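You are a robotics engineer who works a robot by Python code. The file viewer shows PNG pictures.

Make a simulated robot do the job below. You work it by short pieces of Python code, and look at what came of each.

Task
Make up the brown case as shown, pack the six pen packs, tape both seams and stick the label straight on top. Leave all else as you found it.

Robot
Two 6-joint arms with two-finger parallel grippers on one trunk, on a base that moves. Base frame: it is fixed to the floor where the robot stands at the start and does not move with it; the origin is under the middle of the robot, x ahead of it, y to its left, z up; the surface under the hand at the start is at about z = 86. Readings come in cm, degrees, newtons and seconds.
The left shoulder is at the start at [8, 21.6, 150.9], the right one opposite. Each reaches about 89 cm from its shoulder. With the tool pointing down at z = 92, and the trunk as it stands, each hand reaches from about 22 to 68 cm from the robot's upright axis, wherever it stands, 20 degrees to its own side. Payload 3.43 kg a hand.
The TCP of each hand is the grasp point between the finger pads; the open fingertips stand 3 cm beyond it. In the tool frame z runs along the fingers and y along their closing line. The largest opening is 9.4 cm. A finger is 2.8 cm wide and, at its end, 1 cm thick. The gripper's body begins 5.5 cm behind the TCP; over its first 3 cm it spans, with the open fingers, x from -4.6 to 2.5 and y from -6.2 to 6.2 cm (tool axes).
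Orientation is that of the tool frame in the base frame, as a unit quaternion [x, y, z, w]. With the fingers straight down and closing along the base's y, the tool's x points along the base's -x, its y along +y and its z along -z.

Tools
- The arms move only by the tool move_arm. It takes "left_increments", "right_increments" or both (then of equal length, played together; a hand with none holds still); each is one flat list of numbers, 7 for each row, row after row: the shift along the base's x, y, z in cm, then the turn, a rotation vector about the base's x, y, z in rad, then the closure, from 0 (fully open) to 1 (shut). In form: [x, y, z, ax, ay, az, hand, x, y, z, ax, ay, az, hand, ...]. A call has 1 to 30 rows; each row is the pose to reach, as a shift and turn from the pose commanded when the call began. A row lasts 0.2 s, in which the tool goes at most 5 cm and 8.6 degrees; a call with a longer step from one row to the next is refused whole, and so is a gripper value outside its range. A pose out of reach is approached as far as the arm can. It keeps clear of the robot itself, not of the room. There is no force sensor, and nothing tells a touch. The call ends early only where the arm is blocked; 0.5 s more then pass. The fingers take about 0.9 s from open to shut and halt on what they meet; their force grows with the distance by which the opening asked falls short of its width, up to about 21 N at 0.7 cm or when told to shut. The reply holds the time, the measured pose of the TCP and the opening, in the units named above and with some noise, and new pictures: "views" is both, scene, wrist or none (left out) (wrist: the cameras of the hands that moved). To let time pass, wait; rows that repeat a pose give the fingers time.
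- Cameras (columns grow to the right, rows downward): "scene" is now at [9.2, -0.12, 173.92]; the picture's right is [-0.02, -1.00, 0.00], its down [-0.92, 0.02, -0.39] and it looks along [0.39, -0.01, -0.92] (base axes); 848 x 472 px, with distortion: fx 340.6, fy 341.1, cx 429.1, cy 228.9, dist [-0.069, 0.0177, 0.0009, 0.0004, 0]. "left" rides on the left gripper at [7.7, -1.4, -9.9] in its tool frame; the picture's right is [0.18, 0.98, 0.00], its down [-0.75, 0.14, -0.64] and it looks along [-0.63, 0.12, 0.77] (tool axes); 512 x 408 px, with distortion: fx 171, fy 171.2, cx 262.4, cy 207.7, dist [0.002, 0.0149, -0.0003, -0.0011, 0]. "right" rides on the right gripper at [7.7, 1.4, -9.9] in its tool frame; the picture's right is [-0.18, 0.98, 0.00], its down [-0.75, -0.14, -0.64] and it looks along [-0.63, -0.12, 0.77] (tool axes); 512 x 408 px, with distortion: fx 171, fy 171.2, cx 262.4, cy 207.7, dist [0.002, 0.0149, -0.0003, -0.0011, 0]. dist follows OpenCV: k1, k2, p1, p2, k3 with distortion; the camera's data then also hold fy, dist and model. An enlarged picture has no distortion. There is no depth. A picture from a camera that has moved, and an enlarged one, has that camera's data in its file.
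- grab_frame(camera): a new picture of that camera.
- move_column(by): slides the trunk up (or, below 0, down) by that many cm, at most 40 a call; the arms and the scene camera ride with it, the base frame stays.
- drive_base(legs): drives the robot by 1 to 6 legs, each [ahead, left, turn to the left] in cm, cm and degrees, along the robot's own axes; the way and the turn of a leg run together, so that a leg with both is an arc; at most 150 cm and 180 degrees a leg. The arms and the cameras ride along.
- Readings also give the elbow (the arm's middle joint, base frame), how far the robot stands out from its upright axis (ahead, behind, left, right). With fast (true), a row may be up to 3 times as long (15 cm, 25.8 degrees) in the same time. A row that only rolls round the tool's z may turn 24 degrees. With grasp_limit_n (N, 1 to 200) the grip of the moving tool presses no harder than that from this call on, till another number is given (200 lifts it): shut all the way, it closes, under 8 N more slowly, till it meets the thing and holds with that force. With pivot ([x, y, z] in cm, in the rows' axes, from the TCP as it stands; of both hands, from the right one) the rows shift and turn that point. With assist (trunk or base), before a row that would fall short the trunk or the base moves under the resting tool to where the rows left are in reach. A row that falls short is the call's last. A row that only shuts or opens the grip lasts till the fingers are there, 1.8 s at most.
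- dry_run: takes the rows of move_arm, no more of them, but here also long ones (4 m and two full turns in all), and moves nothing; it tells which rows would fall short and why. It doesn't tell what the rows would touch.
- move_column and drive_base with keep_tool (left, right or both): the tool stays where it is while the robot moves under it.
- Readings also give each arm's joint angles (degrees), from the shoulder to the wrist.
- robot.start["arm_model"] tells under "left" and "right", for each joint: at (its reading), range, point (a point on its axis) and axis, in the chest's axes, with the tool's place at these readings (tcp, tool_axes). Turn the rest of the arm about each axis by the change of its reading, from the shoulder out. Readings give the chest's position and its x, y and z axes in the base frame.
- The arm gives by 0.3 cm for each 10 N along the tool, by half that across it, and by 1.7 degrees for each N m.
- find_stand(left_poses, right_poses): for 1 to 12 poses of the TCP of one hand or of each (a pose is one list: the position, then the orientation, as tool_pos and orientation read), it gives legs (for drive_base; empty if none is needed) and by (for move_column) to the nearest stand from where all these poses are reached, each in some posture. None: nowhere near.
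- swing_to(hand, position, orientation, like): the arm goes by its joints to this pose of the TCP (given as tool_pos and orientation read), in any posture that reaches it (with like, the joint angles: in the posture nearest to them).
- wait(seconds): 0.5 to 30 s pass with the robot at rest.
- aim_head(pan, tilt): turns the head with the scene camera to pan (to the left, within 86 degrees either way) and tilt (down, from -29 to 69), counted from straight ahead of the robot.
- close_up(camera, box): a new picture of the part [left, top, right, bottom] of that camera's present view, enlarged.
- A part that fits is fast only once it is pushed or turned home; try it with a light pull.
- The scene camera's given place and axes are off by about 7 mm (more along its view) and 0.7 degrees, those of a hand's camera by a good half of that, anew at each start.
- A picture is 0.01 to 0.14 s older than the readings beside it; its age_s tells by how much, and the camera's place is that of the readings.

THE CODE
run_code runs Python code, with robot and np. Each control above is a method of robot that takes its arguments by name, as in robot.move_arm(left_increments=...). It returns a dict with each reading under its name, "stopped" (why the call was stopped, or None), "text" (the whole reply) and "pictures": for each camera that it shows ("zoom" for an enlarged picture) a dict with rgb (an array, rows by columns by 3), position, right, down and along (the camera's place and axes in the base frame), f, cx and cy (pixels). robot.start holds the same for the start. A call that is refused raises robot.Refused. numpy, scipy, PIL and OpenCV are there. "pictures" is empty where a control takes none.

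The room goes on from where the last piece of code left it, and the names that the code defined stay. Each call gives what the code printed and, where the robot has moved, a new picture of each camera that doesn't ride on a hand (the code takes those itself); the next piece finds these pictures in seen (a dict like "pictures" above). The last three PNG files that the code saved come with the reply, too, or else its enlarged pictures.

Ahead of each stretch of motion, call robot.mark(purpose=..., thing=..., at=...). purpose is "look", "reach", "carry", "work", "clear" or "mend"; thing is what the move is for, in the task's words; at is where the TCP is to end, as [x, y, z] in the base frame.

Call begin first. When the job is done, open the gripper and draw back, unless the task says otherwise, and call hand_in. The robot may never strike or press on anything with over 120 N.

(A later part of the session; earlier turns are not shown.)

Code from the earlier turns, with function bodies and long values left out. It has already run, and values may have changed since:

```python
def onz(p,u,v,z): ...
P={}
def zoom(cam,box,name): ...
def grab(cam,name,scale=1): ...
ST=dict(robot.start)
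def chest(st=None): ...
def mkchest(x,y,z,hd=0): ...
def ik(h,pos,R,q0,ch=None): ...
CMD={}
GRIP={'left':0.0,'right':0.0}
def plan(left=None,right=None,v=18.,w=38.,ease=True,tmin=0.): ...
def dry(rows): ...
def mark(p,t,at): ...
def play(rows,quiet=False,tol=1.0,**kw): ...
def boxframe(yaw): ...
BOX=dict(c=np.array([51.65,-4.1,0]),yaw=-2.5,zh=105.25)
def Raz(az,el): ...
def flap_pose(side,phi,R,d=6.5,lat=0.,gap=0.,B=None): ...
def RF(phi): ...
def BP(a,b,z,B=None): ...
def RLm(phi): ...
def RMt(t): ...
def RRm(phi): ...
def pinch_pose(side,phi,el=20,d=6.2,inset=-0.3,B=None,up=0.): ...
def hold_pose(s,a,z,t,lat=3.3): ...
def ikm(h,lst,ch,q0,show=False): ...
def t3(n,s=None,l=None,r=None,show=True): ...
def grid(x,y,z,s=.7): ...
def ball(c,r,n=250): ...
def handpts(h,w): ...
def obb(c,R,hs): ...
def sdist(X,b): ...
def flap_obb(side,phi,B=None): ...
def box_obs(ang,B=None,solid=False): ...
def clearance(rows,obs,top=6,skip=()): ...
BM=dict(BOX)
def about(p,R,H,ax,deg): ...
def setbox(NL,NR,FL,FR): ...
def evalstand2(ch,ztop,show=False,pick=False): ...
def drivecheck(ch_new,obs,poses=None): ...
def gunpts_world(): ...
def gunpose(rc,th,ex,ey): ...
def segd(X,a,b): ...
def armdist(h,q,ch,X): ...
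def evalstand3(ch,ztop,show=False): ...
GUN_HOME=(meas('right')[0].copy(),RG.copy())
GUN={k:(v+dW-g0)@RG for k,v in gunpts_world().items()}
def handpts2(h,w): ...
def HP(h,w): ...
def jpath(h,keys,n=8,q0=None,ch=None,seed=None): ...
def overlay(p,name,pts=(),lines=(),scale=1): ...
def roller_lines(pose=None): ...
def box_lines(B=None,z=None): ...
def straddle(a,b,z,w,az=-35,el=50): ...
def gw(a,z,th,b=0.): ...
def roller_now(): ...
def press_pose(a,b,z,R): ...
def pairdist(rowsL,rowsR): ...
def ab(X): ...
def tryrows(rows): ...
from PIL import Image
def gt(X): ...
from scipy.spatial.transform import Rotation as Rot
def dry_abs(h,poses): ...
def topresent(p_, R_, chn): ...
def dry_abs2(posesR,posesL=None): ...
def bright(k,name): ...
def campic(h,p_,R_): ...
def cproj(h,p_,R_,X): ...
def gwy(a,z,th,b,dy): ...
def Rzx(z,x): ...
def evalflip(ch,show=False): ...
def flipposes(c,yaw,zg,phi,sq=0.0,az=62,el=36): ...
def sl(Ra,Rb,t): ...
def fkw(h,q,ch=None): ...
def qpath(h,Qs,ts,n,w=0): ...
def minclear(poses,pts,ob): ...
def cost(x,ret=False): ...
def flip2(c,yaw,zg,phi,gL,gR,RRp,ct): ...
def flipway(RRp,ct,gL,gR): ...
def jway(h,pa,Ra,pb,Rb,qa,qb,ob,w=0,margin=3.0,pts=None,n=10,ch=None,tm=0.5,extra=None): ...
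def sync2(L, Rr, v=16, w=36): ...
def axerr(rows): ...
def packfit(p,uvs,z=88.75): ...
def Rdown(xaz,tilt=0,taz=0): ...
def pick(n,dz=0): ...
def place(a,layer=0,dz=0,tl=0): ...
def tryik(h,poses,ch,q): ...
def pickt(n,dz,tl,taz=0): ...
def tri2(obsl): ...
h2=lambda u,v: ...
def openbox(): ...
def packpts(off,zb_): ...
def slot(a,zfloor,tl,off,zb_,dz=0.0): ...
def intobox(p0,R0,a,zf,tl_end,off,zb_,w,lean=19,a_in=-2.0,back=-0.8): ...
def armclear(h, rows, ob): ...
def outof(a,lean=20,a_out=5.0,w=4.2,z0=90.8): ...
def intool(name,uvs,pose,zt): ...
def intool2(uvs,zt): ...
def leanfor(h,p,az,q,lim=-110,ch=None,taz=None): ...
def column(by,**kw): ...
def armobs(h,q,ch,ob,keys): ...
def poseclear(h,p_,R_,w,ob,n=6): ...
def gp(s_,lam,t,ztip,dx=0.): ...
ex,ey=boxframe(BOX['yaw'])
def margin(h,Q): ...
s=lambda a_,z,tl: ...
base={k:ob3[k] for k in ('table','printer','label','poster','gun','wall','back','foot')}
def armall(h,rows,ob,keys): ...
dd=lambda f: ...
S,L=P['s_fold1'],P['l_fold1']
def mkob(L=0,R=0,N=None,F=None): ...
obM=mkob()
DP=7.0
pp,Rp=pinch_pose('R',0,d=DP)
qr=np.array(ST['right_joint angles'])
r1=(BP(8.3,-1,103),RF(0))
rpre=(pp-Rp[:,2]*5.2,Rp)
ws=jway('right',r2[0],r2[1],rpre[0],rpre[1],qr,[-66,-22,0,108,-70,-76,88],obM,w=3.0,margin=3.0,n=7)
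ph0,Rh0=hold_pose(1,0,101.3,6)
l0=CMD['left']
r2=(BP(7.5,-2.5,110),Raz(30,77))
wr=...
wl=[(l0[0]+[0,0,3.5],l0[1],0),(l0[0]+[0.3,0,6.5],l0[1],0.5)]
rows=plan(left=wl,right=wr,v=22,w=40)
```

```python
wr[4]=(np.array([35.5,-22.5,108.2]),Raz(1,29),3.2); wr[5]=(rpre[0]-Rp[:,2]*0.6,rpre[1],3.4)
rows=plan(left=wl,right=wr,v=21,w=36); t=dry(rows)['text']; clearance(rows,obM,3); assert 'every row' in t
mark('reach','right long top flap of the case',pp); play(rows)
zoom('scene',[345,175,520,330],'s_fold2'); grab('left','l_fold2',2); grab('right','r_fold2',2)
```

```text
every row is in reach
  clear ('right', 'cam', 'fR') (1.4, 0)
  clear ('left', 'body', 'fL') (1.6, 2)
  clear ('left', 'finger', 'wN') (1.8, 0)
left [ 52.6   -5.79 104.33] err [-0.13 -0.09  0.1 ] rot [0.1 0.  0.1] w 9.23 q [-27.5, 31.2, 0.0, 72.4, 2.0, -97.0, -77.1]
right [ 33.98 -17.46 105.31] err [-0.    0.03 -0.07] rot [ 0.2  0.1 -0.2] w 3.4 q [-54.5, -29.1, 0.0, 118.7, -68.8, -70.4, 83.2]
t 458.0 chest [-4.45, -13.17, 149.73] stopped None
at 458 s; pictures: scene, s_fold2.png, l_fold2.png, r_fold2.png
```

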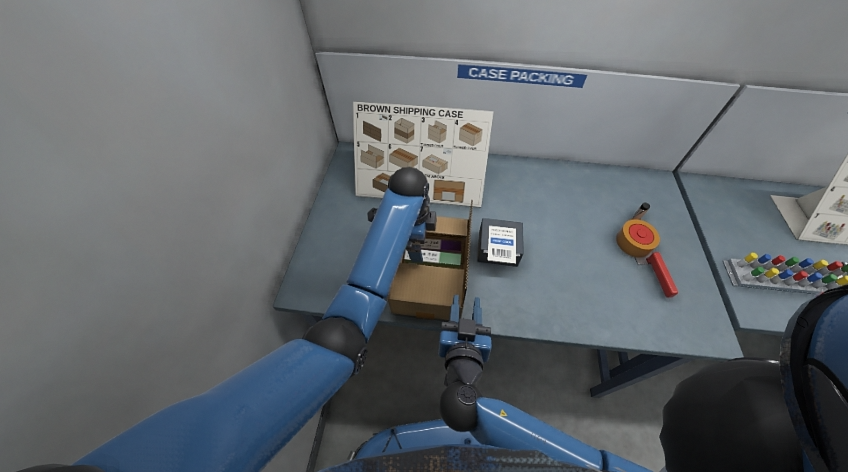

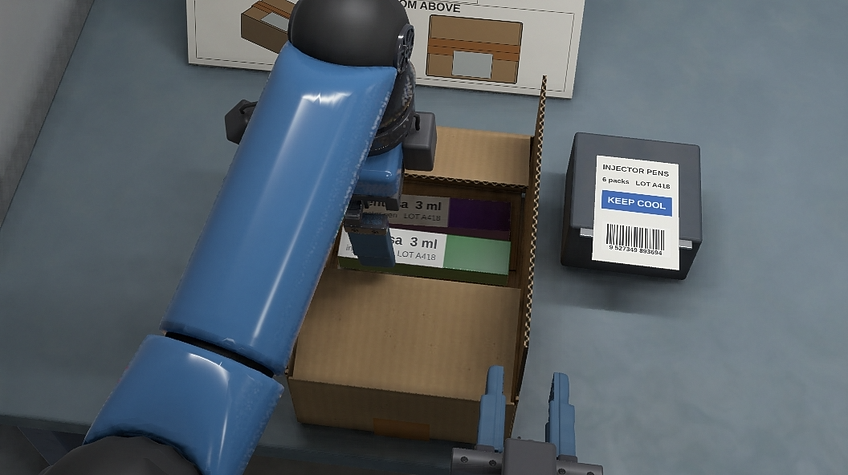

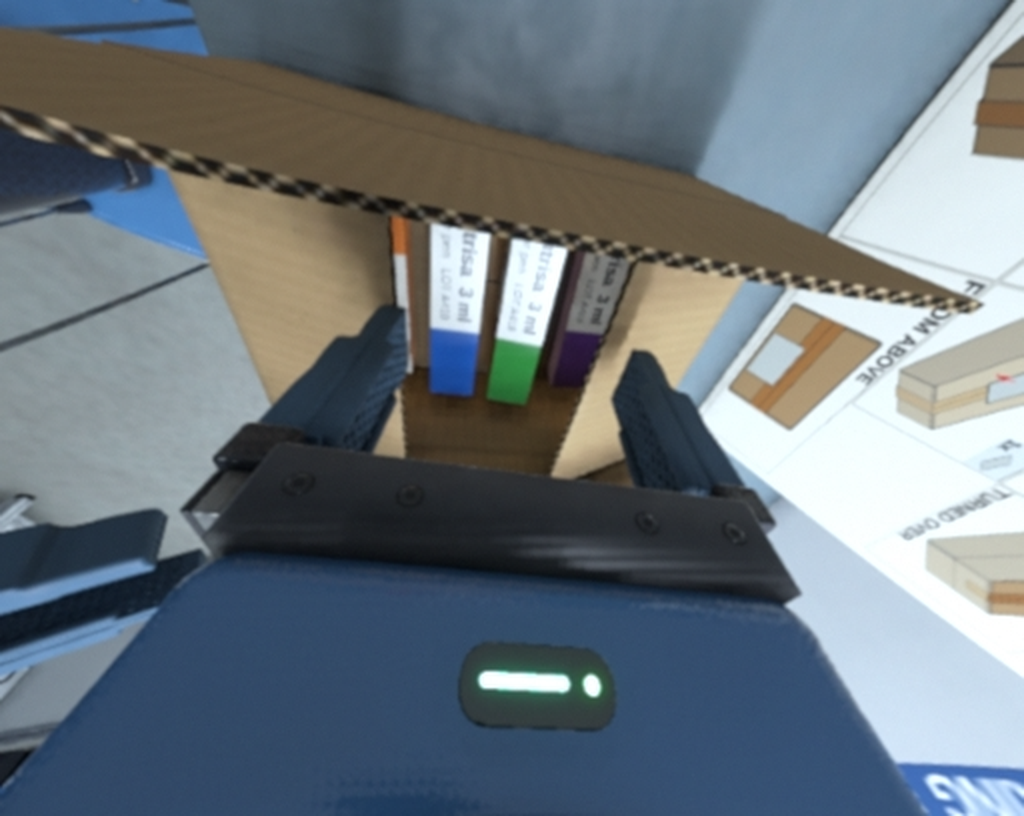

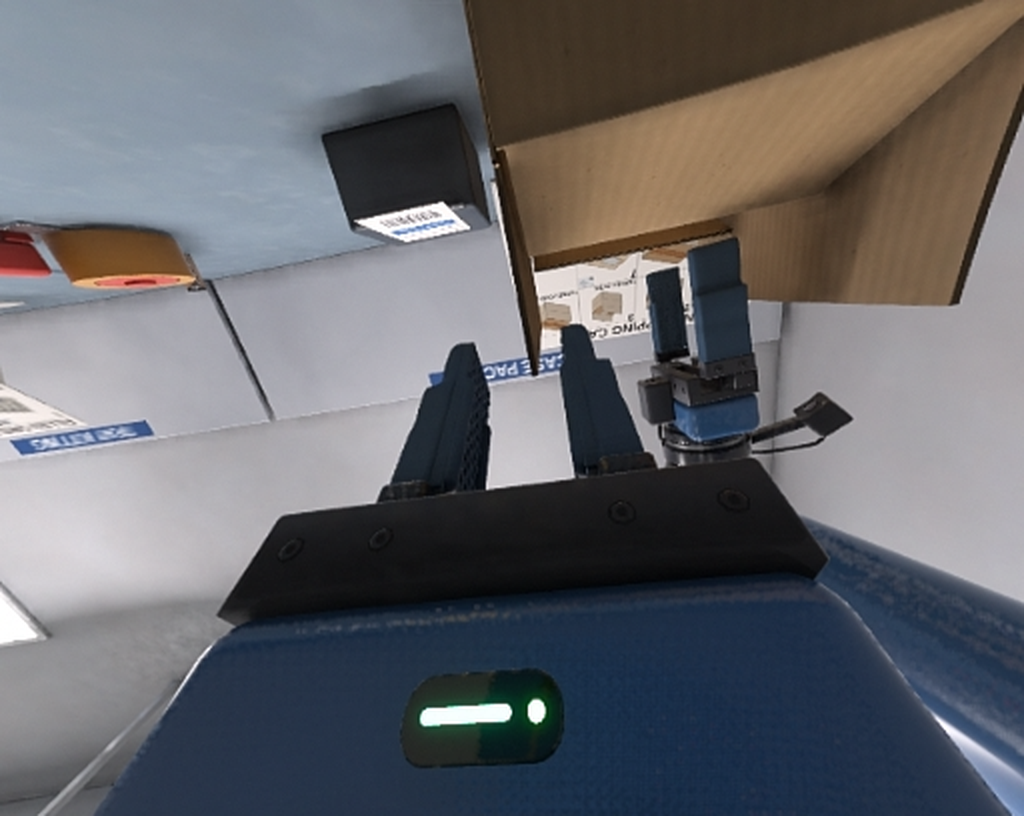

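```python
S,L,Rr2=P['s_fold2'],P['l_fold2'],P['r_fold2']
for n,o in (('near tip R',[(S,(521,289)),(Rr2,h2(535,258))]),('near hinge R',[(S,(516,401)),(Rr2,h2(501,148))]),('major R near top',[(S,(526,347)),(Rr2,h2(535,374))]),('major L near top',[(L,h2(-40,105)),(Rr2,h2(957,303))])):
    X,e=tri2(o); print(n,X.round(2),ab(X),e)
print('R far top',ab(onz(S,545,76,105.2)),'before',ab(onz(P['s_fold0z'],544,76,105.2)))
print('bottom L',ab(onz(S,300,422,86.3)),'hinge L',ab(onz(S,289,376,96.0)))
for n,uv,sd in (('far tip',(528,189),'F'),('far tip',(406,177),'F'),('near tip',(521,289),'N'),('near tip',(335,272),'N')):
    print(n,[(z,ab(onz(S,*uv,z))[0]) for z in (98,99,100)])
for n,uv in (('near tip',(392,222)),('near tip',(406,455)),('far tip',(636,264)),('far tip',(552,474))):
    print('L',n,[(z,ab(onz(L,*h2(*uv),z))[0]) for z in (98,99,100)])
```

```text
near tip R [ 46.58 -17.32  99.55] [-5.92 -8.41 99.55] [np.float64(0.23), np.float64(0.23)]
near hinge R [ 38.43 -17.4   96.06] [-14.06  -8.86  96.06] [np.float64(0.18), np.float64(0.18)]
major R near top [ 38.71 -17.49 105.42] [-13.78  -8.94 105.42] [np.float64(0.05), np.float64(0.05)]
major L near top [ 41.68   1.32 105.17] [-11.66   9.99 105.17] [np.float64(1.06), np.float64(1.06)]
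R far top [ 11.97  -9.11 105.2 ] before [ 11.96  -9.02 105.2 ]
bottom L [-14.26   9.21  86.3 ] hinge L [-14.15   9.25  96.  ]
far tip [(98, np.float64(4.93)), (99, np.float64(4.26)), (100, np.float64(3.58))]
far tip [(98, np.float64(4.9)), (99, np.float64(4.22)), (100, np.float64(3.55))]
near tip [(98, np.float64(-5.08)), (99, np.float64(-5.62)), (100, np.float64(-6.17))]
near tip [(98, np.float64(-5.36)), (99, np.float64(-5.9)), (100, np.float64(-6.45))]
L near tip [(98, np.float64(-5.84)), (99, np.float64(-5.64)), (100, np.float64(-5.45))]
L near tip [(98, np.float64(-6.0)), (99, np.float64(-5.8)), (100, np.float64(-5.59))]
L far tip [(98, np.float64(4.75)), (99, np.float64(4.26)), (100, np.float64(3.77))]
L far tip [(98, np.float64(4.76)), (99, np.float64(4.27)), (100, np.float64(3.78))]
at 458 s; pictures: none, as the robot has not moved
```

```python
BOX['c']=BOX['c']+ex*-0.75+ey*0.12; BM['c']=BOX['c'].copy(); print(BOX)
obM=mkob()
pp,Rp=pinch_pose('R',0,d=DP)
wl=[hold_pose(1,0.1,100.0,2)+(9.4,),hold_pose(1,0.1,96.0,2)+(9.4,)]
wr=[(pp-Rp[:,2]*4.0,Rp,3.2),(pp,Rp,2.4)]
rows=plan(left=wl,right=wr,v=8,w=30); t=dry(rows)['text']; clearance(rows,obM,5); assert 'every row' in t
mark('work','short top flaps of the case',wl[-1][0]); play(rows,quiet=True)
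mark('reach','right long top flap of the case',pp)
play({'right':[(pp,Rp,1.0)]})
zoom('scene',[345,175,520,330],'s_fold3'); grab('left','l_fold3',2); grab('right','r_fold3',2)
```

```text
{'c': array([52.14, -9.04,  0.  ]), 'yaw': -2.6, 'zh': 96.1}
every row is in reach
  clear ('right', 'finger', 'fR') (1.1, 5)
  clear ('left', 'body', 'fL') (2.6, 5)
  clear ('left', 'cam', 'fL') (2.7, 5)
  clear ('left', 'finger', 'fL') (3.8, 5)
  clear ('left', 'finger', 'wL') (4.2, 5)
left [52.28 -5.78 99.12] err [-0.01 -0.22  0.18] rot [0.1 0.1 0.1] w 9.23 q [-27.1, 33.1, 0.0, 60.2, 2.9, -90.8, -77.6]
right [ 38.7  -17.57 103.54] err [0.02 0.01 0.14] rot [ 0.1  0.  -0.1] w 0.67 q [-41.7, -25.2, 0.0, 113.1, -67.6, -58.0, 79.7]
t 460.5 chest [-4.46, -13.18, 149.73] stopped None
at 460 s; pictures: scene, s_fold3.png, l_fold3.png, r_fold3.png
```

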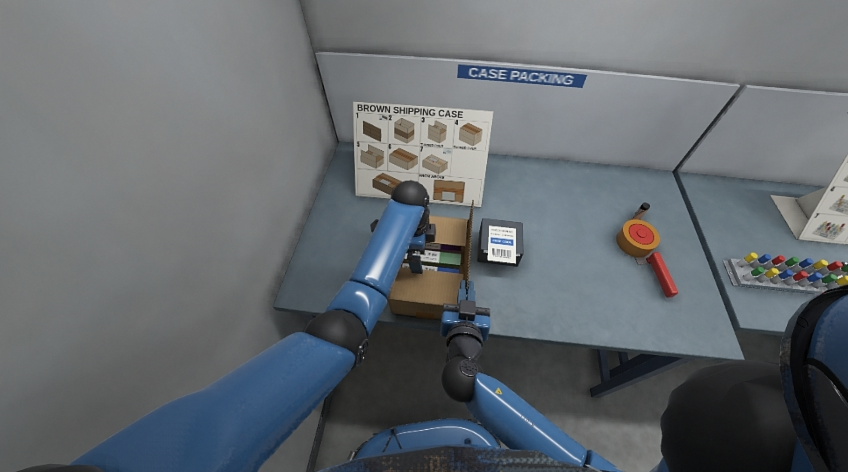

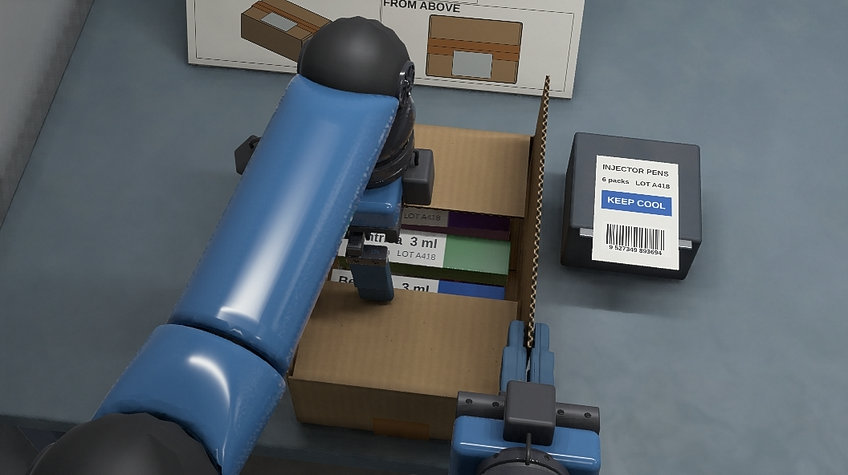

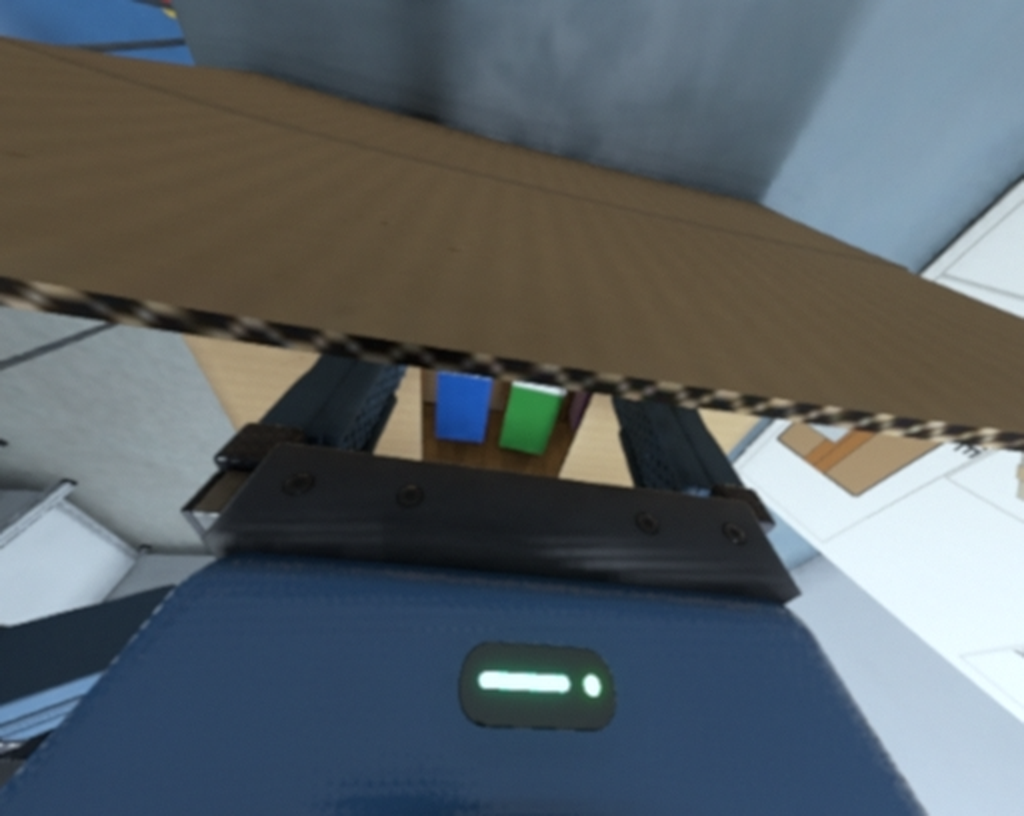

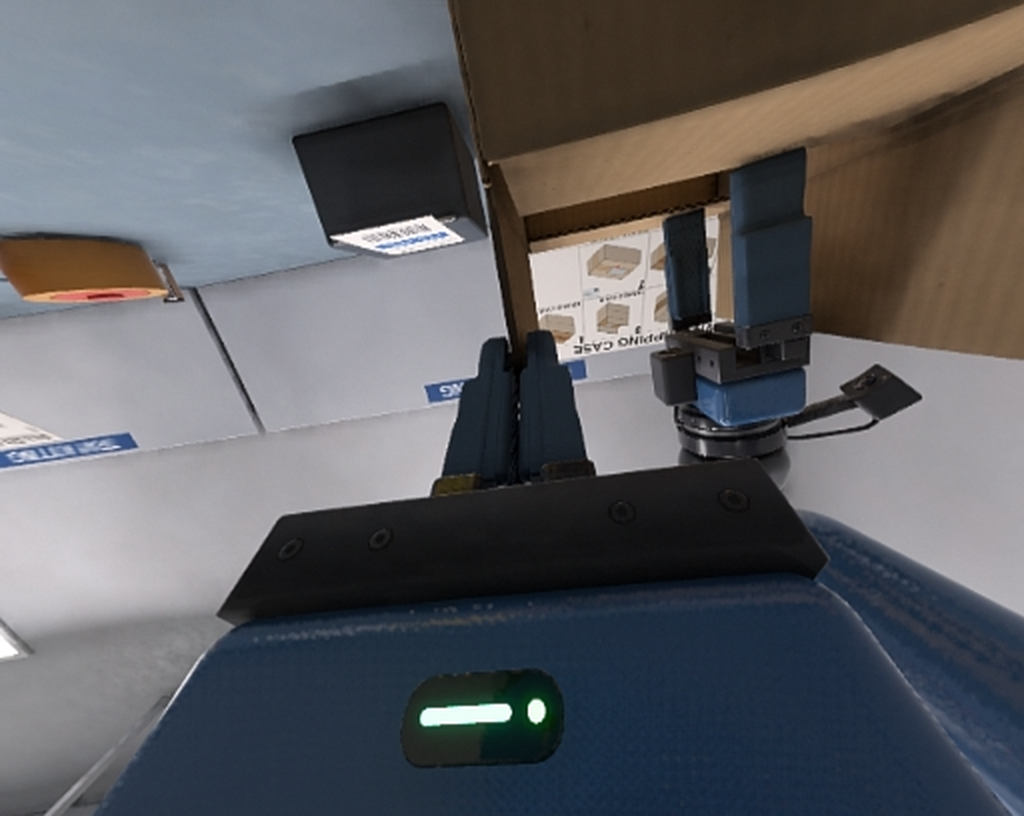

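```python
wr=[pinch_pose('R',f,d=DP)+(0,) for f in (10,20,30,40,50,57)]
rows=plan(right=wr,v=8,w=28); t=dry(rows)['text']; o=mkob(); o.pop('fR'); clearance(rows,o,4); assert 'every row' in t
pairdist([(CMD['left'][0],CMD['left'][1],GRIP['left'])],rows['right'])
print(poseclear('left',*CMD['left'],9.4,{'fR':flap_obb('R',57,BM)},3))
mark('work','right long top flap of the case',wr[-1][0]); play(rows)
zoom('scene',[345,175,520,330],'s_fold4'); grab('right','r_fold4',2)
```

```text
every row is in reach
  clear ('right', 'finger', 'wN') (2.1, 12)
  clear ('right', 'finger', 'wR') (4.5, 8)
  clear ('right', 'body', 'wN') (4.5, 12)
  clear ('right', 'body', 'fL') (7.2, 12)
  between hands (5.8, 12, 'finger')
[(3.63, 'finger', 'fR'), (3.73, 'body', 'fR'), (9.33, 'wrist', 'fR')]
left [52.24 -5.81 99.15] err [-0.05 -0.25  0.21] rot [-0.1 -0.   0.1] w 9.26 q [-27.1, 33.1, 0.0, 60.3, 2.9, -90.7, -77.6]
right [ 38.9  -11.55 100.38] err [-0.05  0.17  0.17] rot [-0.1 -0.2  0. ] w 0.67 q [-54.2, -6.6, 0.0, 86.6, -80.3, -84.4, 40.6]
t 463.3 chest [-4.53, -13.19, 149.73] stopped None
at 463 s; pictures: scene, s_fold4.png, r_fold4.png
```

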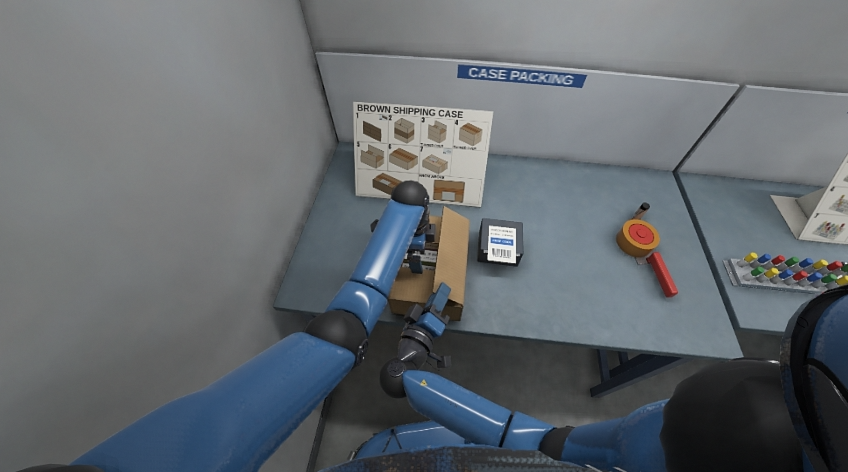

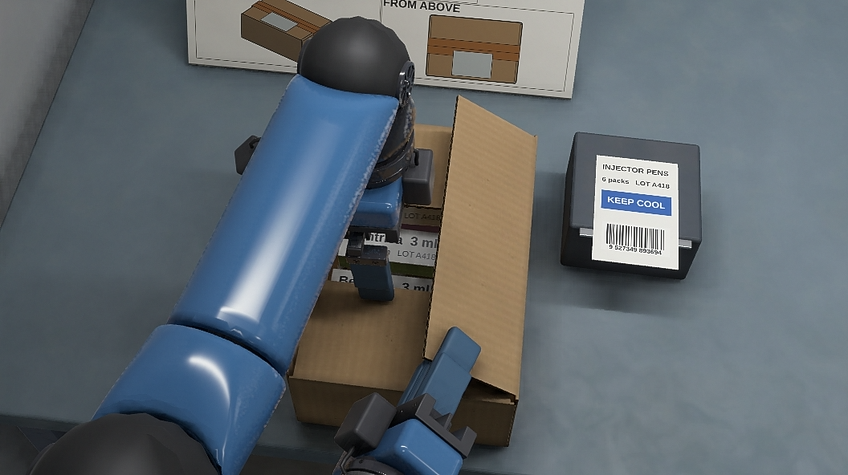

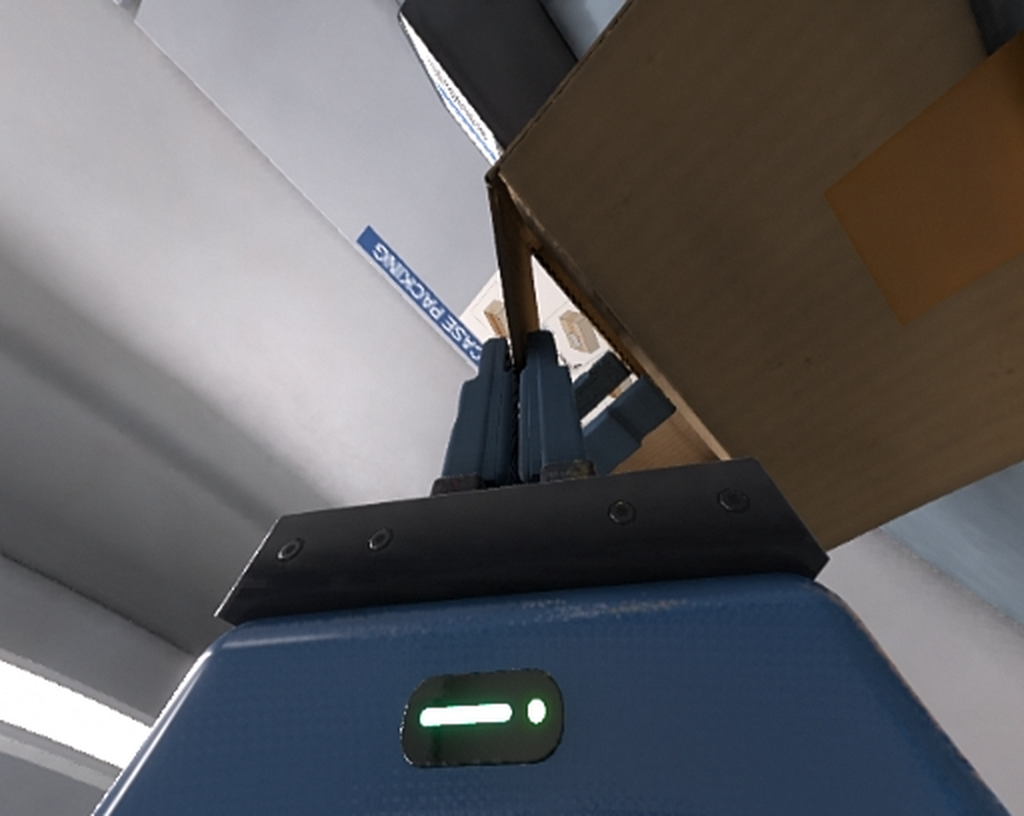

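```python
l0=CMD['left']; RL=RLm(0)
pL=lambda f,g=0,d=7:flap_pose('L',f,RL,d=d,gap=g,B=BM,lat=-1.0)
wl=[(l0[0]+[0,0.5,5],l0[1],7),(l0[0]+[-0.3,1.5,10.3],sl(l0[1],RL,0.3),3.5),(BP(-2,9.5,110.3),sl(l0[1],RL,0.7),0.5),(pL(0,1.6,9.5)+[0,0.4,0],RL,0),(pL(0,0.6,7.3),RL,0)]
n0=len(wl)
wl+=[(pL(f),RL,0) for f in (12,30,50,70,89)]
wr=[None]*(n0+2)+[pinch_pose('R',f,d=DP)+(0,) for f in (61,66,71)]
rows=plan(left=wl,right=wr,v=14,w=36); t=dry(rows)['text']; print(len(rows['left']))
o=mkob(L=0,R=57,N=90,F=90); o.pop('fL'); clearance(rows,o,6); pairdist(rows['left'],rows['right'])
r2=plan(left=wl[:n0],v=14,w=36); clearance(r2,{'fL':flap_obb('L',0,BM)},3)
armall('left',rows,o,['wL','table'])
```

```text
every row is in reach
17
  clear ('left', 'finger', 'fN') (-0.2, 0)
  clear ('right', 'finger', 'fR') (-0.2, 0)
  clear ('left', 'finger', 'fF') (0.1, 0)
  clear ('right', 'finger', 'fN') (0.7, 16)
  clear ('right', 'finger', 'wN') (0.8, 16)
  clear ('left', 'finger', 'fR') (2.4, 14)
  between hands (6.0, 0, 'finger')
  clear ('left', 'finger', 'fL') (0.4, 11)
  clear ('left', 'body', 'fL') (2.5, 1)
  clear ('left', 'cam', 'fL') (3.0, 0)
  arm left {'wL': 14.3, 'table': 24.2} [-19.  15.   0.  81.  31. -70. -53.]
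at 463 s; pictures: scene
```

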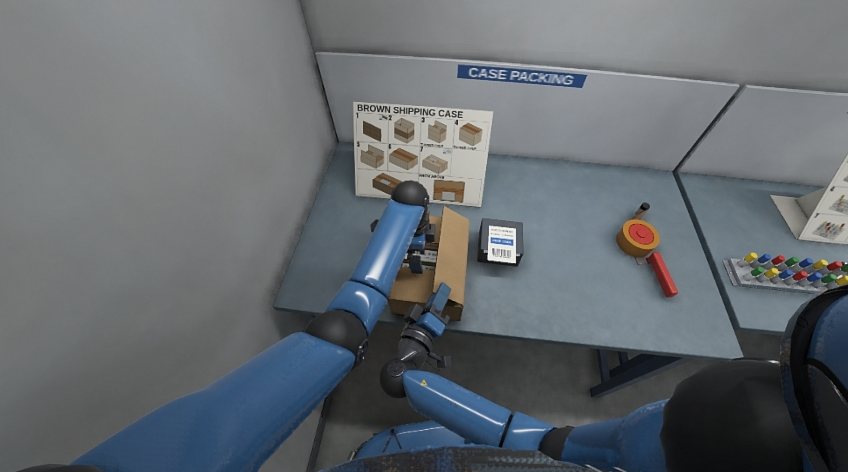

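```python
wl=wl[:n0]+[(pL(f),RL,0,0.3) for f in (12,30,50,70,89)]
wr=[None]*(n0+2)+[pinch_pose('R',f,d=DP)+(0,) for f in (62,68,73)]
rows=plan(left=wl,right=wr,v=14,w=36); t=dry(rows)['text']; assert 'every row' in t
mark('work','left long top flap of the case',wl[-1][0]); play(rows)
zoom('scene',[345,175,520,330],'s_fold5'); grab('left','l_fold5',2); grab('right','r_fold5',2)
```

```text
every row is in reach
left [ 50.88  -6.09 100.15] err [ 0.09 -0.    0.41] rot [ 0.2 -0.3  0.1] w 0.0 q [-18.6, 14.7, 0.0, 82.3, 30.5, -70.7, -52.1]
right [ 38.99 -10.86  98.58] err [0.   0.04 0.13] rot [0.4 0.2 0.2] w 0.67 q [-55.2, -2.5, 0.0, 75.8, -84.6, -87.3, 32.7]
t 467.8 chest [-4.49, -13.15, 149.73] stopped None
at 468 s; pictures: scene, s_fold5.png, l_fold5.png, r_fold5.png
```

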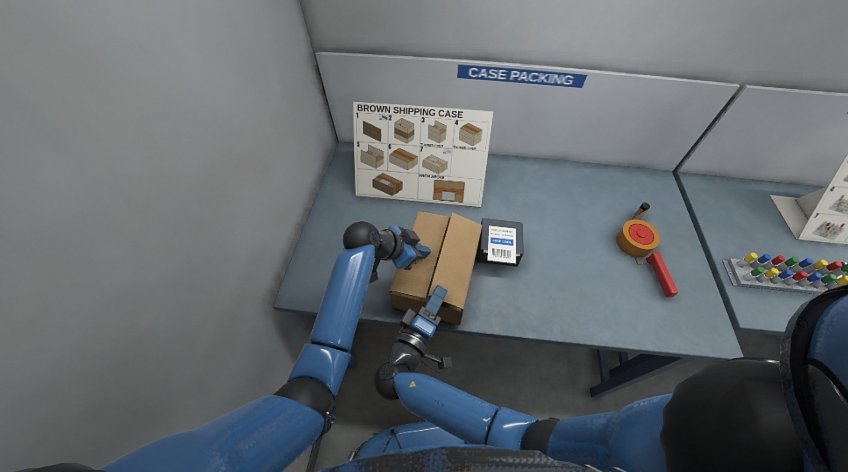

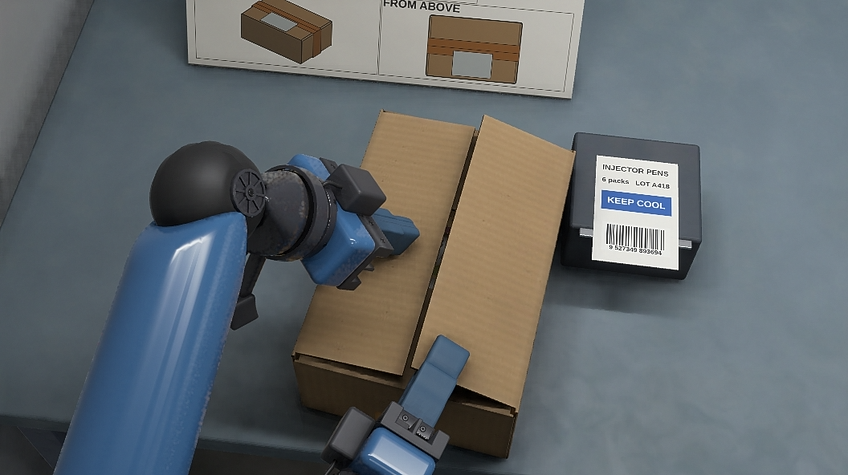

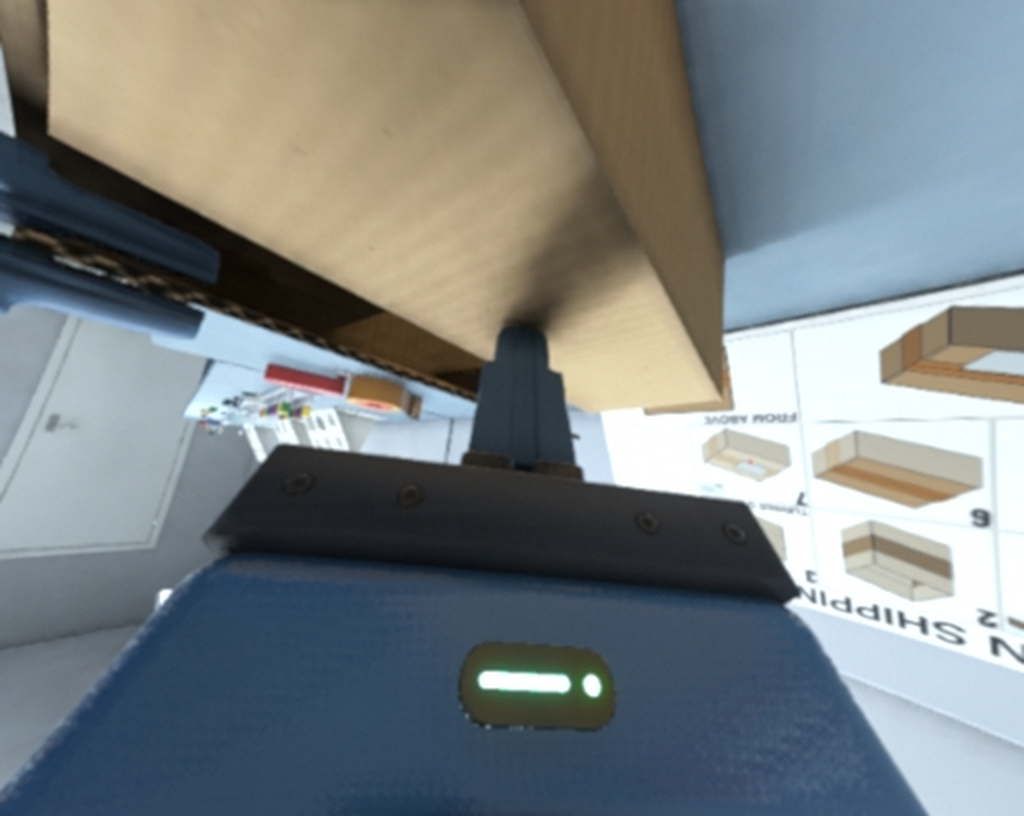

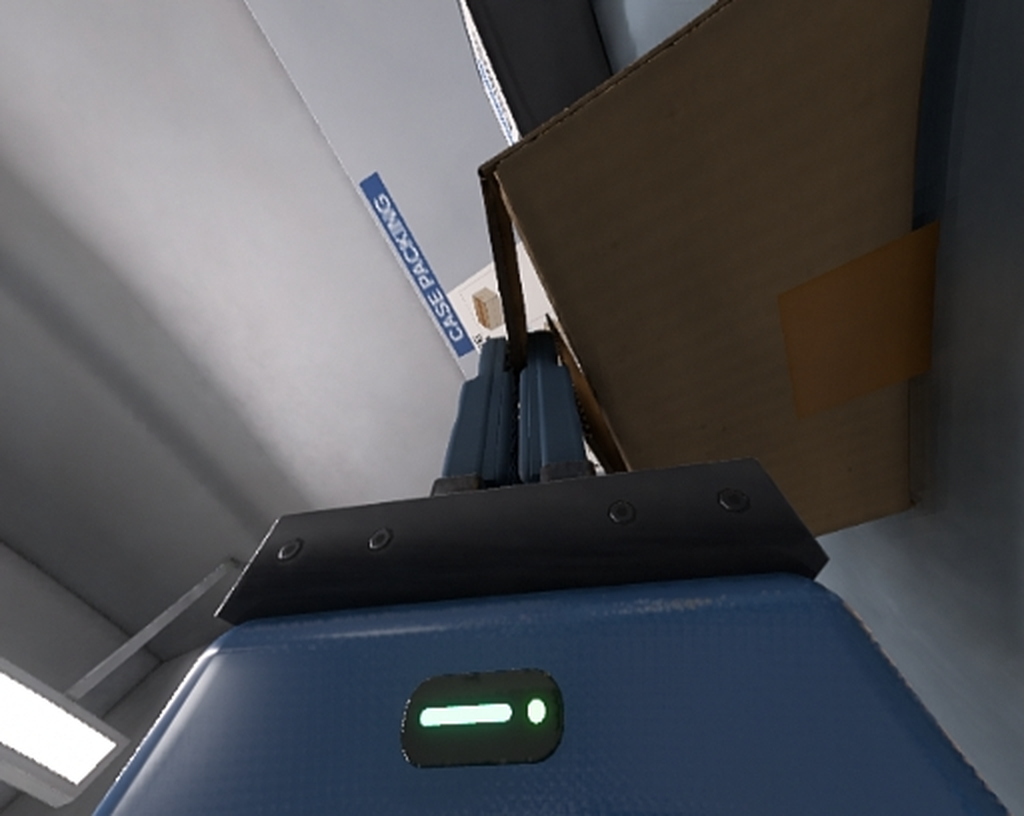

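```python
S=P['s_fold5']
def boxfit(S,uvs,z):
    X=np.array([onz(S,*uv,z) for uv in uvs]); c=X.mean(0)   # FL, FR, NR, NL
    d=(X[0]+X[1]-X[2]-X[3])/2; w=(X[0]+X[3]-X[1]-X[2])/2
    print('c',c.round(2),'yaw',round(np.degrees(np.arctan2(d[1],d[0])),2),round(np.degrees(np.arctan2(-w[0],w[1])),2),'L',np.linalg.norm(d).round(2),'W',np.linalg.norm(w).round(2)); return c
boxfit(S,[(383,111),(575,153),(517,412),(293,355)],96.45)
print([onz(S,*uv,86.4).round(2) for uv in ((508,458),(303,408))])
for k in ('s_fold1','s_fold5'): print(k,[onz(P[k],*uv,93.4).round(2) for uv in ((576,133),(700,145))])
a=P['s_fold4']['rgb'].astype(int); b=S['rgb'].astype(int)
d=np.abs(a-b).sum(2)[120:290,555:720]
im=np.hstack([P['s_fold4']['rgb'][120:290,555:720],S['rgb'][120:290,555:720],np.dstack([np.clip(d,0,255)]*3).astype(np.uint8)])
Image.fromarray(im).resize((im.shape[1]*2,im.shape[0]*2)).save('cmp.png')
```

```text
c [ 51.81 -11.01  96.45] yaw -10.9 -10.91 L 25.96 W 18.5
[array([ 37.16, -17.71,  86.4 ]), array([40.31,  0.54, 86.4 ])]
s_fold1 [array([ 67.39, -23.04,  93.4 ]), array([ 66.86, -34.94,  93.4 ])]
s_fold5 [array([ 67.42, -23.08,  93.4 ]), array([ 66.88, -34.98,  93.4 ])]
at 468 s; pictures: cmp.png
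```

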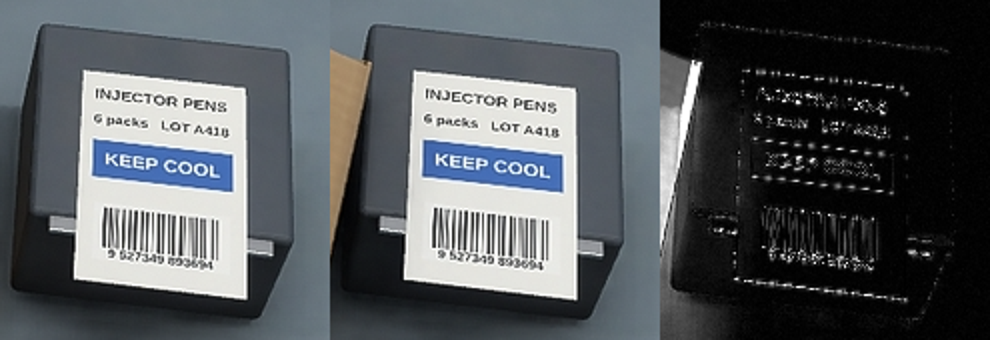

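```python
BOX.update(c=np.array([52.1,-11.0,0]),yaw=-10.9); BM.update(c=BOX['c'].copy(),yaw=-10.9); ex,ey=boxframe(BOX['yaw'])
print('table edge',[onz(S,*uv,86.05).round(1) for uv in ((0,414),(60,420))],[onz(seen['scene'],*uv,86.05).round(1) for uv in ((274,308),(560,343),(742,359))])
print(GUN_HOME[0],GUN_HOME[1].round(2)); print({k:(v.min(0).round(1),v.max(0).round(1)) for k,v in GUN.items()})
TOP=96.8; AW=13.32; RR=1.27
seq=[gw(AW+RR,TOP-2,88),gw(AW,TOP+RR,85),gw(0,TOP+RR,60),gw(-AW,TOP+RR,42),gw(-AW-RR,TOP-1,0),gw(-AW-RR,TOP-6.4,-30),gw(-AW-RR,TOP-6.2,66)]
for s_ in seq: print(s_[0].round(1),(s_[0]-s_[1][:,2]*20.5).round(1))
f120=gw(AW+RR,TOP-2.4,120); print(f120[0].round(1))
print(tryik('right',[s_[:2] for s_ in seq],mkchest(-11.6,-14.5,135,13),[0,40,0,60,90,-90,0]).round(0))
print(tryik('right',[s_[:2] for s_ in seq],mkchest(-11.6,-14.5,135,13),[0,40,0,60,-90,90,0]).round(0))
print(tryik('right',[GUN_HOME],mkchest(1,-15,131,12),[-50,40,0,60,0,-90,0]).round(0))
```

```text
table edge [array([37.8, 27.4, 86. ]), array([37.7, 21.9, 86. ])] [array([37.8, 33.5, 86.1]), array([ 34.2, -43.8,  86. ]), array([ 32.7, -91.6,  86. ])]
[ 59.58 -74.3   91.03] [[-0.99 -0.13  0.  ]
 [-0.13  0.99  0.  ]
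 [ 0.    0.   -1.  ]]
{'handle': (array([-2. , -1.5,  0.5]), array([11.2,  1.1,  3.9])), 'roll': (array([-13.2,  -2.6,  -1.1]), array([-2.5,  8.1,  4.9])), 'roller': (array([-19.5,  -4.3,  -1. ]), array([-17.1,  -1.9,   4.9]))}
[ 68.3 -16.2 113.5] [ 64.5 -36.4 113.5]
[ 66.1 -15.8 116.8] [ 62.3 -36.  116.8]
[ 45.1 -11.8 115.7] [ 41.3 -31.9 115.7]
[ 27.   -8.3 112.7] [ 23.2 -28.4 112.7]
[19.1 -6.8 98.8] [ 15.3 -26.9  98.8]
[20.1 -7.  83.7] [ 16.2 -27.1  83.7]
[ 32.7  -9.4 108.8] [ 28.8 -29.5 108.8]
[ 77.7 -18.1 109. ]
[[ 15.  55.   0.  35.  90. -82.  88.   0.]
 [ 15.  48.   0.  54.  88. -81.  98.   0.]
 [ 10.  13.   0. 111.  82. -79.  95.   0.]
 [ -0. -16.   0. 137.  77. -70.  76.   0.]
 [-13. -32.   0. 122.  90. -53.   1.   0.]
 [-11. -23.   0.  89. 106. -59. -59.   0.]
 [  4.  -9.   0. 125.  81. -72.  92.   0.]]
[[  15.   55.    0.   35.  -90.   81.  -92.    0.]
 [  15.   48.    0.   54.  -92.   81.  -82.    0.]
 [  10.   14.    0.  111.  -98.   79.  -85.    0.]
 [  -0.  -16.    0.  137. -103.   70. -104.    0.]
 [ -13.  -31.    0.  125.  -96.   53. -172.    2.]
 [ -58.  -31.    0.   96. -164.  -24. -135.   10.]
 [   4.   -9.    0.  124.  -99.   72.  -88.    0.]]
[[  53.   47.    0.   53.   -0. -101.  -48.    0.]]
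at 468 s; pictures: none, as the robot has not moved
```

```python
RLs=Raz(BOX['yaw']-58,50); print(RLs.round(2))
Lp=[straddle(-3,0,104,9.4)[:2],straddle(-3,0,TOP,3.7)[:2],(press_pose(-1,7,TOP-0.4,RLs),RLs)]
gup=(GUN_HOME[0]+[0,0,8],GUN_HOME[1])
res=[]
for x in (-14,-11,-8,-5,-2):
  for y in (-30,-25,-20,-15):
    for hd in (5,12,19,26,33):
      for zt in (126,132,138):
        ch=mkchest(x,y,zt,hd)
        Qg=tryik('right',[GUN_HOME,gup],ch,[50,45,0,55,0,-100,-48])
        if Qg[:,7].max()>0.05: continue
        Qr=tryik('right',[s_[:2] for s_ in seq],ch,[15,50,0,45,90,-80,88])
        if Qr[:,7].max()>0.05: continue
        Ql=tryik('left',Lp,ch,[-20,20,0,80,20,-80,-30])
        if Ql[:,7].max()>0.05: continue
        e120=ik('right',f120[0],f120[1],Qr[0,:7],ch)[1]
        res.append((x,y,hd,zt,'m',round(margin('right',Qg)[0]),round(margin('right',Qr)[0]),round(margin('left',Ql)[0]),'q4',round(Qg[:,3].min()),round(Qr[:,3].min()),round(Qr[:,3].max()),round(Ql[:,3].min()),'near',Qr[4,:2].round().tolist(),round(e120,1)))
for r_ in res: print(r_)
```

```text
[[-0.28  0.93  0.23]
 [ 0.71  0.36 -0.6 ]
 [-0.64  0.   -0.77]]
(-14, -30, 19, 126, 'm', 5, 11, 10, 'q4', 41, 42, 136, 54, 'near', [-36.0, -14.0], 6.3)
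(-14, -30, 19, 132, 'm', 13, 17, 16, 'q4', 27, 31, 130, 48, 'near', [-36.0, -16.0], 7.6)
(-14, -30, 26, 126, 'm', 2, 6, 13, 'q4', 47, 55, 141, 39, 'near', [-30.0, -19.0], 4.4)
(-14, -30, 26, 132, 'm', 10, 12, 19, 'q4', 37, 47, 135, 27, 'near', [-30.0, -20.0], 5.7)
(-14, -25, 19, 126, 'm', 10, 6, 11, 'q4', 12, 46, 141, 59, 'near', [-28.0, -21.0], 5.8)
(-14, -25, 26, 126, 'm', 9, 1, 15, 'q4', 30, 57, 146, 46, 'near', [-22.0, -26.0], 4.1)
(-11, -30, 12, 126, 'm', 1, 12, 3, 'q4', 49, 45, 135, 75, 'near', [-46.0, -12.0], 5.9)
(-11, -30, 12, 132, 'm', 9, 18, 10, 'q4', 39, 35, 129, 70, 'near', [-46.0, -14.0], 7.2)
(-11, -30, 19, 132, 'm', 6, 13, 12, 'q4', 47, 51, 134, 61, 'near', [-42.0, -18.0], 5.2)
(-11, -30, 19, 138, 'm', 15, 20, 20, 'q4', 32, 39, 127, 52, 'near', [-42.0, -18.0], 6.9)
(-11, -30, 26, 132, 'm', 4, 9, 16, 'q4', 52, 61, 138, 49, 'near', [-37.0, -23.0], 3.4)
(-11, -30, 26, 138, 'm', 12, 16, 23, 'q4', 40, 52, 131, 37, 'near', [-37.0, -22.0], 5.1)
(-11, -30, 33, 132, 'm', 3, 5, 19, 'q4', 55, 69, 142, 28, 'near', [-32.0, -27.0], 1.8)
(-11, -25, 12, 126, 'm', 7, 6, 4, 'q4', 35, 49, 141, 79, 'near', [-39.0, -19.0], 5.4)
(-11, -25, 19, 126, 'm', 4, 2, 7, 'q4', 44, 60, 145, 70, 'near', [-35.0, -24.0], 3.4)
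(-11, -25, 19, 132, 'm', 11, 8, 14, 'q4', 32, 54, 139, 65, 'near', [-35.0, -25.0], 4.8)
(-11, -25, 26, 132, 'm', 9, 4, 17, 'q4', 38, 63, 143, 54, 'near', [-29.0, -30.0], 3.0)
(-11, -25, 33, 132, 'm', 8, 0, 20, 'q4', 41, 70, 147, 38, 'near', [-24.0, -35.0], 1.6)
(-11, -25, 33, 138, 'm', 10, 9, 10, 'q4', 12, 62, 138, 12, 'near', [-24.0, -34.0], 3.4)
(-8, -30, 5, 132, 'm', 7, 19, 4, 'q4', 45, 37, 128, 86, 'near', [-56.0, -13.0], 7.0)
(-8, -30, 12, 132, 'm', 3, 14, 7, 'q4', 54, 52, 133, 79, 'near', [-52.0, -17.0], 4.8)
(-8, -30, 12, 138, 'm', 12, 18, 15, 'q4', 42, 41, 126, 73, 'near', [-52.0, -16.0], 6.6)
(-8, -30, 19, 138, 'm', 9, 12, 17, 'q4', 49, 54, 130, 64, 'near', [-48.0, -20.0], 4.6)
(-8, -30, 26, 138, 'm', 7, 6, 19, 'q4', 54, 64, 133, 53, 'near', [-45.0, -24.0], 2.8)
(-8, -25, 5, 132, 'm', 12, 13, 6, 'q4', 30, 43, 134, 90, 'near', [-50.0, -20.0], 6.4)
(-8, -25, 12, 126, 'm', 0, 2, 1, 'q4', 52, 63, 145, 87, 'near', [-46.0, -22.0], 2.9)
(-8, -25, 12, 132, 'm', 8, 9, 9, 'q4', 42, 56, 138, 83, 'near', [-46.0, -24.0], 4.3)
(-8, -25, 12, 138, 'm', 17, 16, 17, 'q4', 22, 46, 131, 77, 'near', [-46.0, -23.0], 6.1)
(-8, -25, 19, 132, 'm', 5, 5, 11, 'q4', 49, 66, 142, 75, 'near', [-42.0, -28.0], 2.4)
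(-8, -25, 19, 138, 'm', 14, 13, 19, 'q4', 35, 57, 134, 68, 'near', [-42.0, -27.0], 4.2)
(-8, -25, 26, 132, 'm', 4, 1, 14, 'q4', 53, 73, 146, 66, 'near', [-39.0, -33.0], 0.7)
(-8, -25, 26, 138, 'm', 12, 9, 21, 'q4', 40, 66, 138, 58, 'near', [-39.0, -32.0], 2.5)
(-8, -25, 33, 138, 'm', 12, 6, 24, 'q4', 42, 72, 141, 45, 'near', [-35.0, -36.0], 1.1)
(-8, -20, 5, 126, 'm', 12, 2, 0, 'q4', 18, 54, 145, 96, 'near', [-41.0, -25.0], 4.7)
(-8, -20, 19, 132, 'm', 12, 1, 13, 'q4', 31, 67, 146, 77, 'near', [-32.0, -35.0], 2.2)
(-5, -30, 5, 132, 'm', 1, 15, 2, 'q4', 58, 53, 132, 93, 'near', [-61.0, -15.0], 4.6)
(-5, -30, 5, 138, 'm', 10, 14, 9, 'q4', 48, 42, 124, 87, 'near', [-61.0, -15.0], 6.4)
(-5, -30, 26, 138, 'm', 4, 11, 17, 'q4', 64, 73, 136, 65, 'near', [-53.0, -26.0], 0.6)
(-5, -30, 33, 138, 'm', 3, 8, 19, 'q4', 65, 79, 139, 54, 'near', [-51.0, -29.0], 0.0)
(-5, -25, 5, 132, 'm', 5, 9, 4, 'q4', 49, 58, 138, 97, 'near', [-56.0, -22.0], 4.0)
(-5, -25, 5, 138, 'm', 14, 17, 11, 'q4', 34, 48, 130, 91, 'near', [-56.0, -22.0], 5.8)
(-5, -25, 12, 132, 'm', 2, 5, 6, 'q4', 56, 68, 142, 91, 'near', [-54.0, -26.0], 1.9)
(-5, -25, 12, 138, 'm', 11, 13, 14, 'q4', 44, 59, 134, 85, 'near', [-54.0, -26.0], 3.7)
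(-5, -25, 19, 132, 'm', 0, 2, 9, 'q4', 60, 76, 145, 84, 'near', [-51.0, -30.0], 0.0)
(-5, -25, 19, 138, 'm', 9, 7, 17, 'q4', 50, 68, 137, 77, 'near', [-51.0, -29.0], 1.9)
(-5, -25, 26, 138, 'm', 8, 7, 19, 'q4', 53, 75, 140, 69, 'near', [-49.0, -33.0], 0.3)
(-5, -25, 33, 138, 'm', 7, 4, 21, 'q4', 54, 81, 143, 59, 'near', [-48.0, -37.0], 0.0)
(-5, -20, 5, 132, 'm', 11, 5, 6, 'q4', 32, 60, 142, 99, 'near', [-48.0, -29.0], 3.7)
(-5, -20, 12, 132, 'm', 8, 1, 8, 'q4', 42, 69, 146, 93, 'near', [-46.0, -34.0], 1.7)
(-5, -20, 12, 138, 'm', 17, 10, 17, 'q4', 21, 61, 137, 87, 'near', [-46.0, -33.0], 3.5)
(-5, -20, 19, 138, 'm', 14, 6, 19, 'q4', 33, 69, 141, 80, 'near', [-43.0, -37.0], 1.8)
(-5, -20, 26, 138, 'm', 13, 4, 21, 'q4', 37, 76, 143, 71, 'near', [-42.0, -41.0], 0.2)
(-5, -20, 33, 138, 'm', 13, 1, 23, 'q4', 37, 81, 145, 62, 'near', [-42.0, -45.0], 0.0)
(-2, -30, 19, 138, 'm', 1, 13, 12, 'q4', 70, 75, 134, 82, 'near', [-64.0, -23.0], 0.1)
(-2, -30, 26, 138, 'm', 0, 10, 14, 'q4', 72, 78, 137, 74, 'near', [-62.0, -26.0], 0.0)
(-2, -25, 5, 132, 'm', 0, 6, 1, 'q4', 60, 69, 141, 104, 'near', [-64.0, -24.0], 1.6)
(-2, -25, 5, 138, 'm', 9, 10, 9, 'q4', 50, 61, 133, 98, 'near', [-64.0, -24.0], 3.4)
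(-2, -25, 19, 138, 'm', 5, 8, 14, 'q4', 61, 77, 139, 85, 'near', [-61.0, -31.0], 0.0)
(-2, -25, 26, 138, 'm', 4, 5, 16, 'q4', 63, 83, 142, 78, 'near', [-61.0, -34.0], 0.0)
(-2, -25, 33, 138, 'm', 4, 3, 18, 'q4', 63, 84, 144, 69, 'near', [-63.0, -37.0], 0.0)
(-2, -20, 5, 132, 'm', 5, 2, 4, 'q4', 49, 71, 145, 106, 'near', [-57.0, -32.0], 1.3)
(-2, -20, 5, 138, 'm', 14, 10, 12, 'q4', 35, 63, 137, 100, 'near', [-57.0, -31.0], 3.1)
(-2, -20, 12, 138, 'm', 11, 7, 14, 'q4', 43, 72, 140, 94, 'near', [-56.0, -35.0], 1.2)
(-2, -20, 26, 138, 'm', 9, 2, 19, 'q4', 50, 84, 145, 80, 'near', [-60.0, -42.0], 0.0)
(-2, -15, 19, 138, 'm', 16, 2, 20, 'q4', 24, 78, 145, 88, 'near', [-47.0, -46.0], 0.0)
at 468 s; pictures: none, as the robot has not moved
```

```python
def dry_abs3(h,poses):
    p0,R0=CMD[h]; inc=[]; prev=np.zeros(3)
    for p_,R_ in poses:
        v=Rot.from_matrix(R_@R0.T).as_rotvec(); n=np.linalg.norm(v)
        if n>1e-6:
            v2=v*(n-2*np.pi)/n
            if np.linalg.norm(v2-prev)<np.linalg.norm(v-prev): v=v2
        prev=v; inc+=list(np.array(p_)-p0)+list(v)+[float(GRIP[h])]
    import io,contextlib
    return robot.dry_run(**{h+'_increments':[float(x) for x in inc]})['text']
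ch0=chest(); qn=np.array(ST['right_joint angles'])
seq2=[f120]+seq[1:3]+[gw(-7,TOP+RR,50)]+seq[3:4]+[gw(-AW-RR,TOP,20)]+seq[4:6]+[gw(-AW-RR,TOP-0.5,0),gw(-AW-RR-0.7,TOP-4,35),seq[6]]
for st in ((-5,-25,26,138),(-2,-25,19,138),(-2,-20,12,136),(-4,-28,24,138),(-2,-27,20,141),(-3,-24,18,136),(-8,-25,19,135)):
    chn=mkchest(st[0],st[1],st[3],st[2])
    Q=tryik('right',[s_[:2] for s_ in seq2],chn,[15,50,0,45,90,-80,88])
    pre_=[fkw('right',qn+(Q[1,:7]-qn)*f+np.array([60,20,0,0,0,0,0])*np.sin(np.pi*f),ch0) for f in np.linspace(0,1,9)[1:]]
    print(st,Q[:,7].max().round(1),Q[0,3].round(),dry_abs3('right',pre_+[topresent(*s_[:2],chn) for s_ in seq2])[:210])
```

```text
(-5, -25, 26, 138) 0.3 12.0 every row is in reach
(-2, -25, 19, 138) 0.0 26.0 right hand would fall short: row 14, 15, 16, 17, 18, 19 (row 14: the arm would meet the other arm; short by 0.8 cm and 2.0 degrees; another posture of the arm reaches the last pose; with assist the robot looks 
(-2, -20, 12, 136) 0.6 12.0 right hand would fall short: row 9, 15, 16, 17, 18 (row 9: the arm is stretched; short by 0.6 cm and 1.0 degrees; another posture of the arm reaches the last pose; with assist the robot looks for a place from w
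(-4, -28, 24, 138) 0.1 12.0 right hand would fall short: row 14, 15, 16, 17, 18, 19 (row 14: the arm would meet the other arm; short by 1.7 cm and 4.0 degrees; another posture of the arm reaches the last pose; with assist the robot looks 
(-2, -27, 20, 141) 0.6 12.0 right hand would fall short: row 9, 14, 15, 16, 17, 18, 19 (row 9: the arm is stretched; short by 0.7 cm and 1.0 degrees; the last pose is in reach with the trunk moved by -5.0 cm; with assist the robot looks f
(-3, -24, 18, 136) 0.0 19.0 right hand would fall short: row 15, 16, 17, 18 (row 15: the arm would meet the other arm; short by 6.1 cm and 20.0 degrees; another posture of the arm reaches the last pose; with assist the robot looks for a p
(-8, -25, 19, 135) 3.2 13.0 right hand would fall short: row 9, 10, 15, 16, 17, 18 (row 9: the arm is stretched; short by 4.2 cm and 18.0 degrees; another posture of the arm reaches the last pose; with assist the robot looks for a place f
at 468 s; pictures: scene
```

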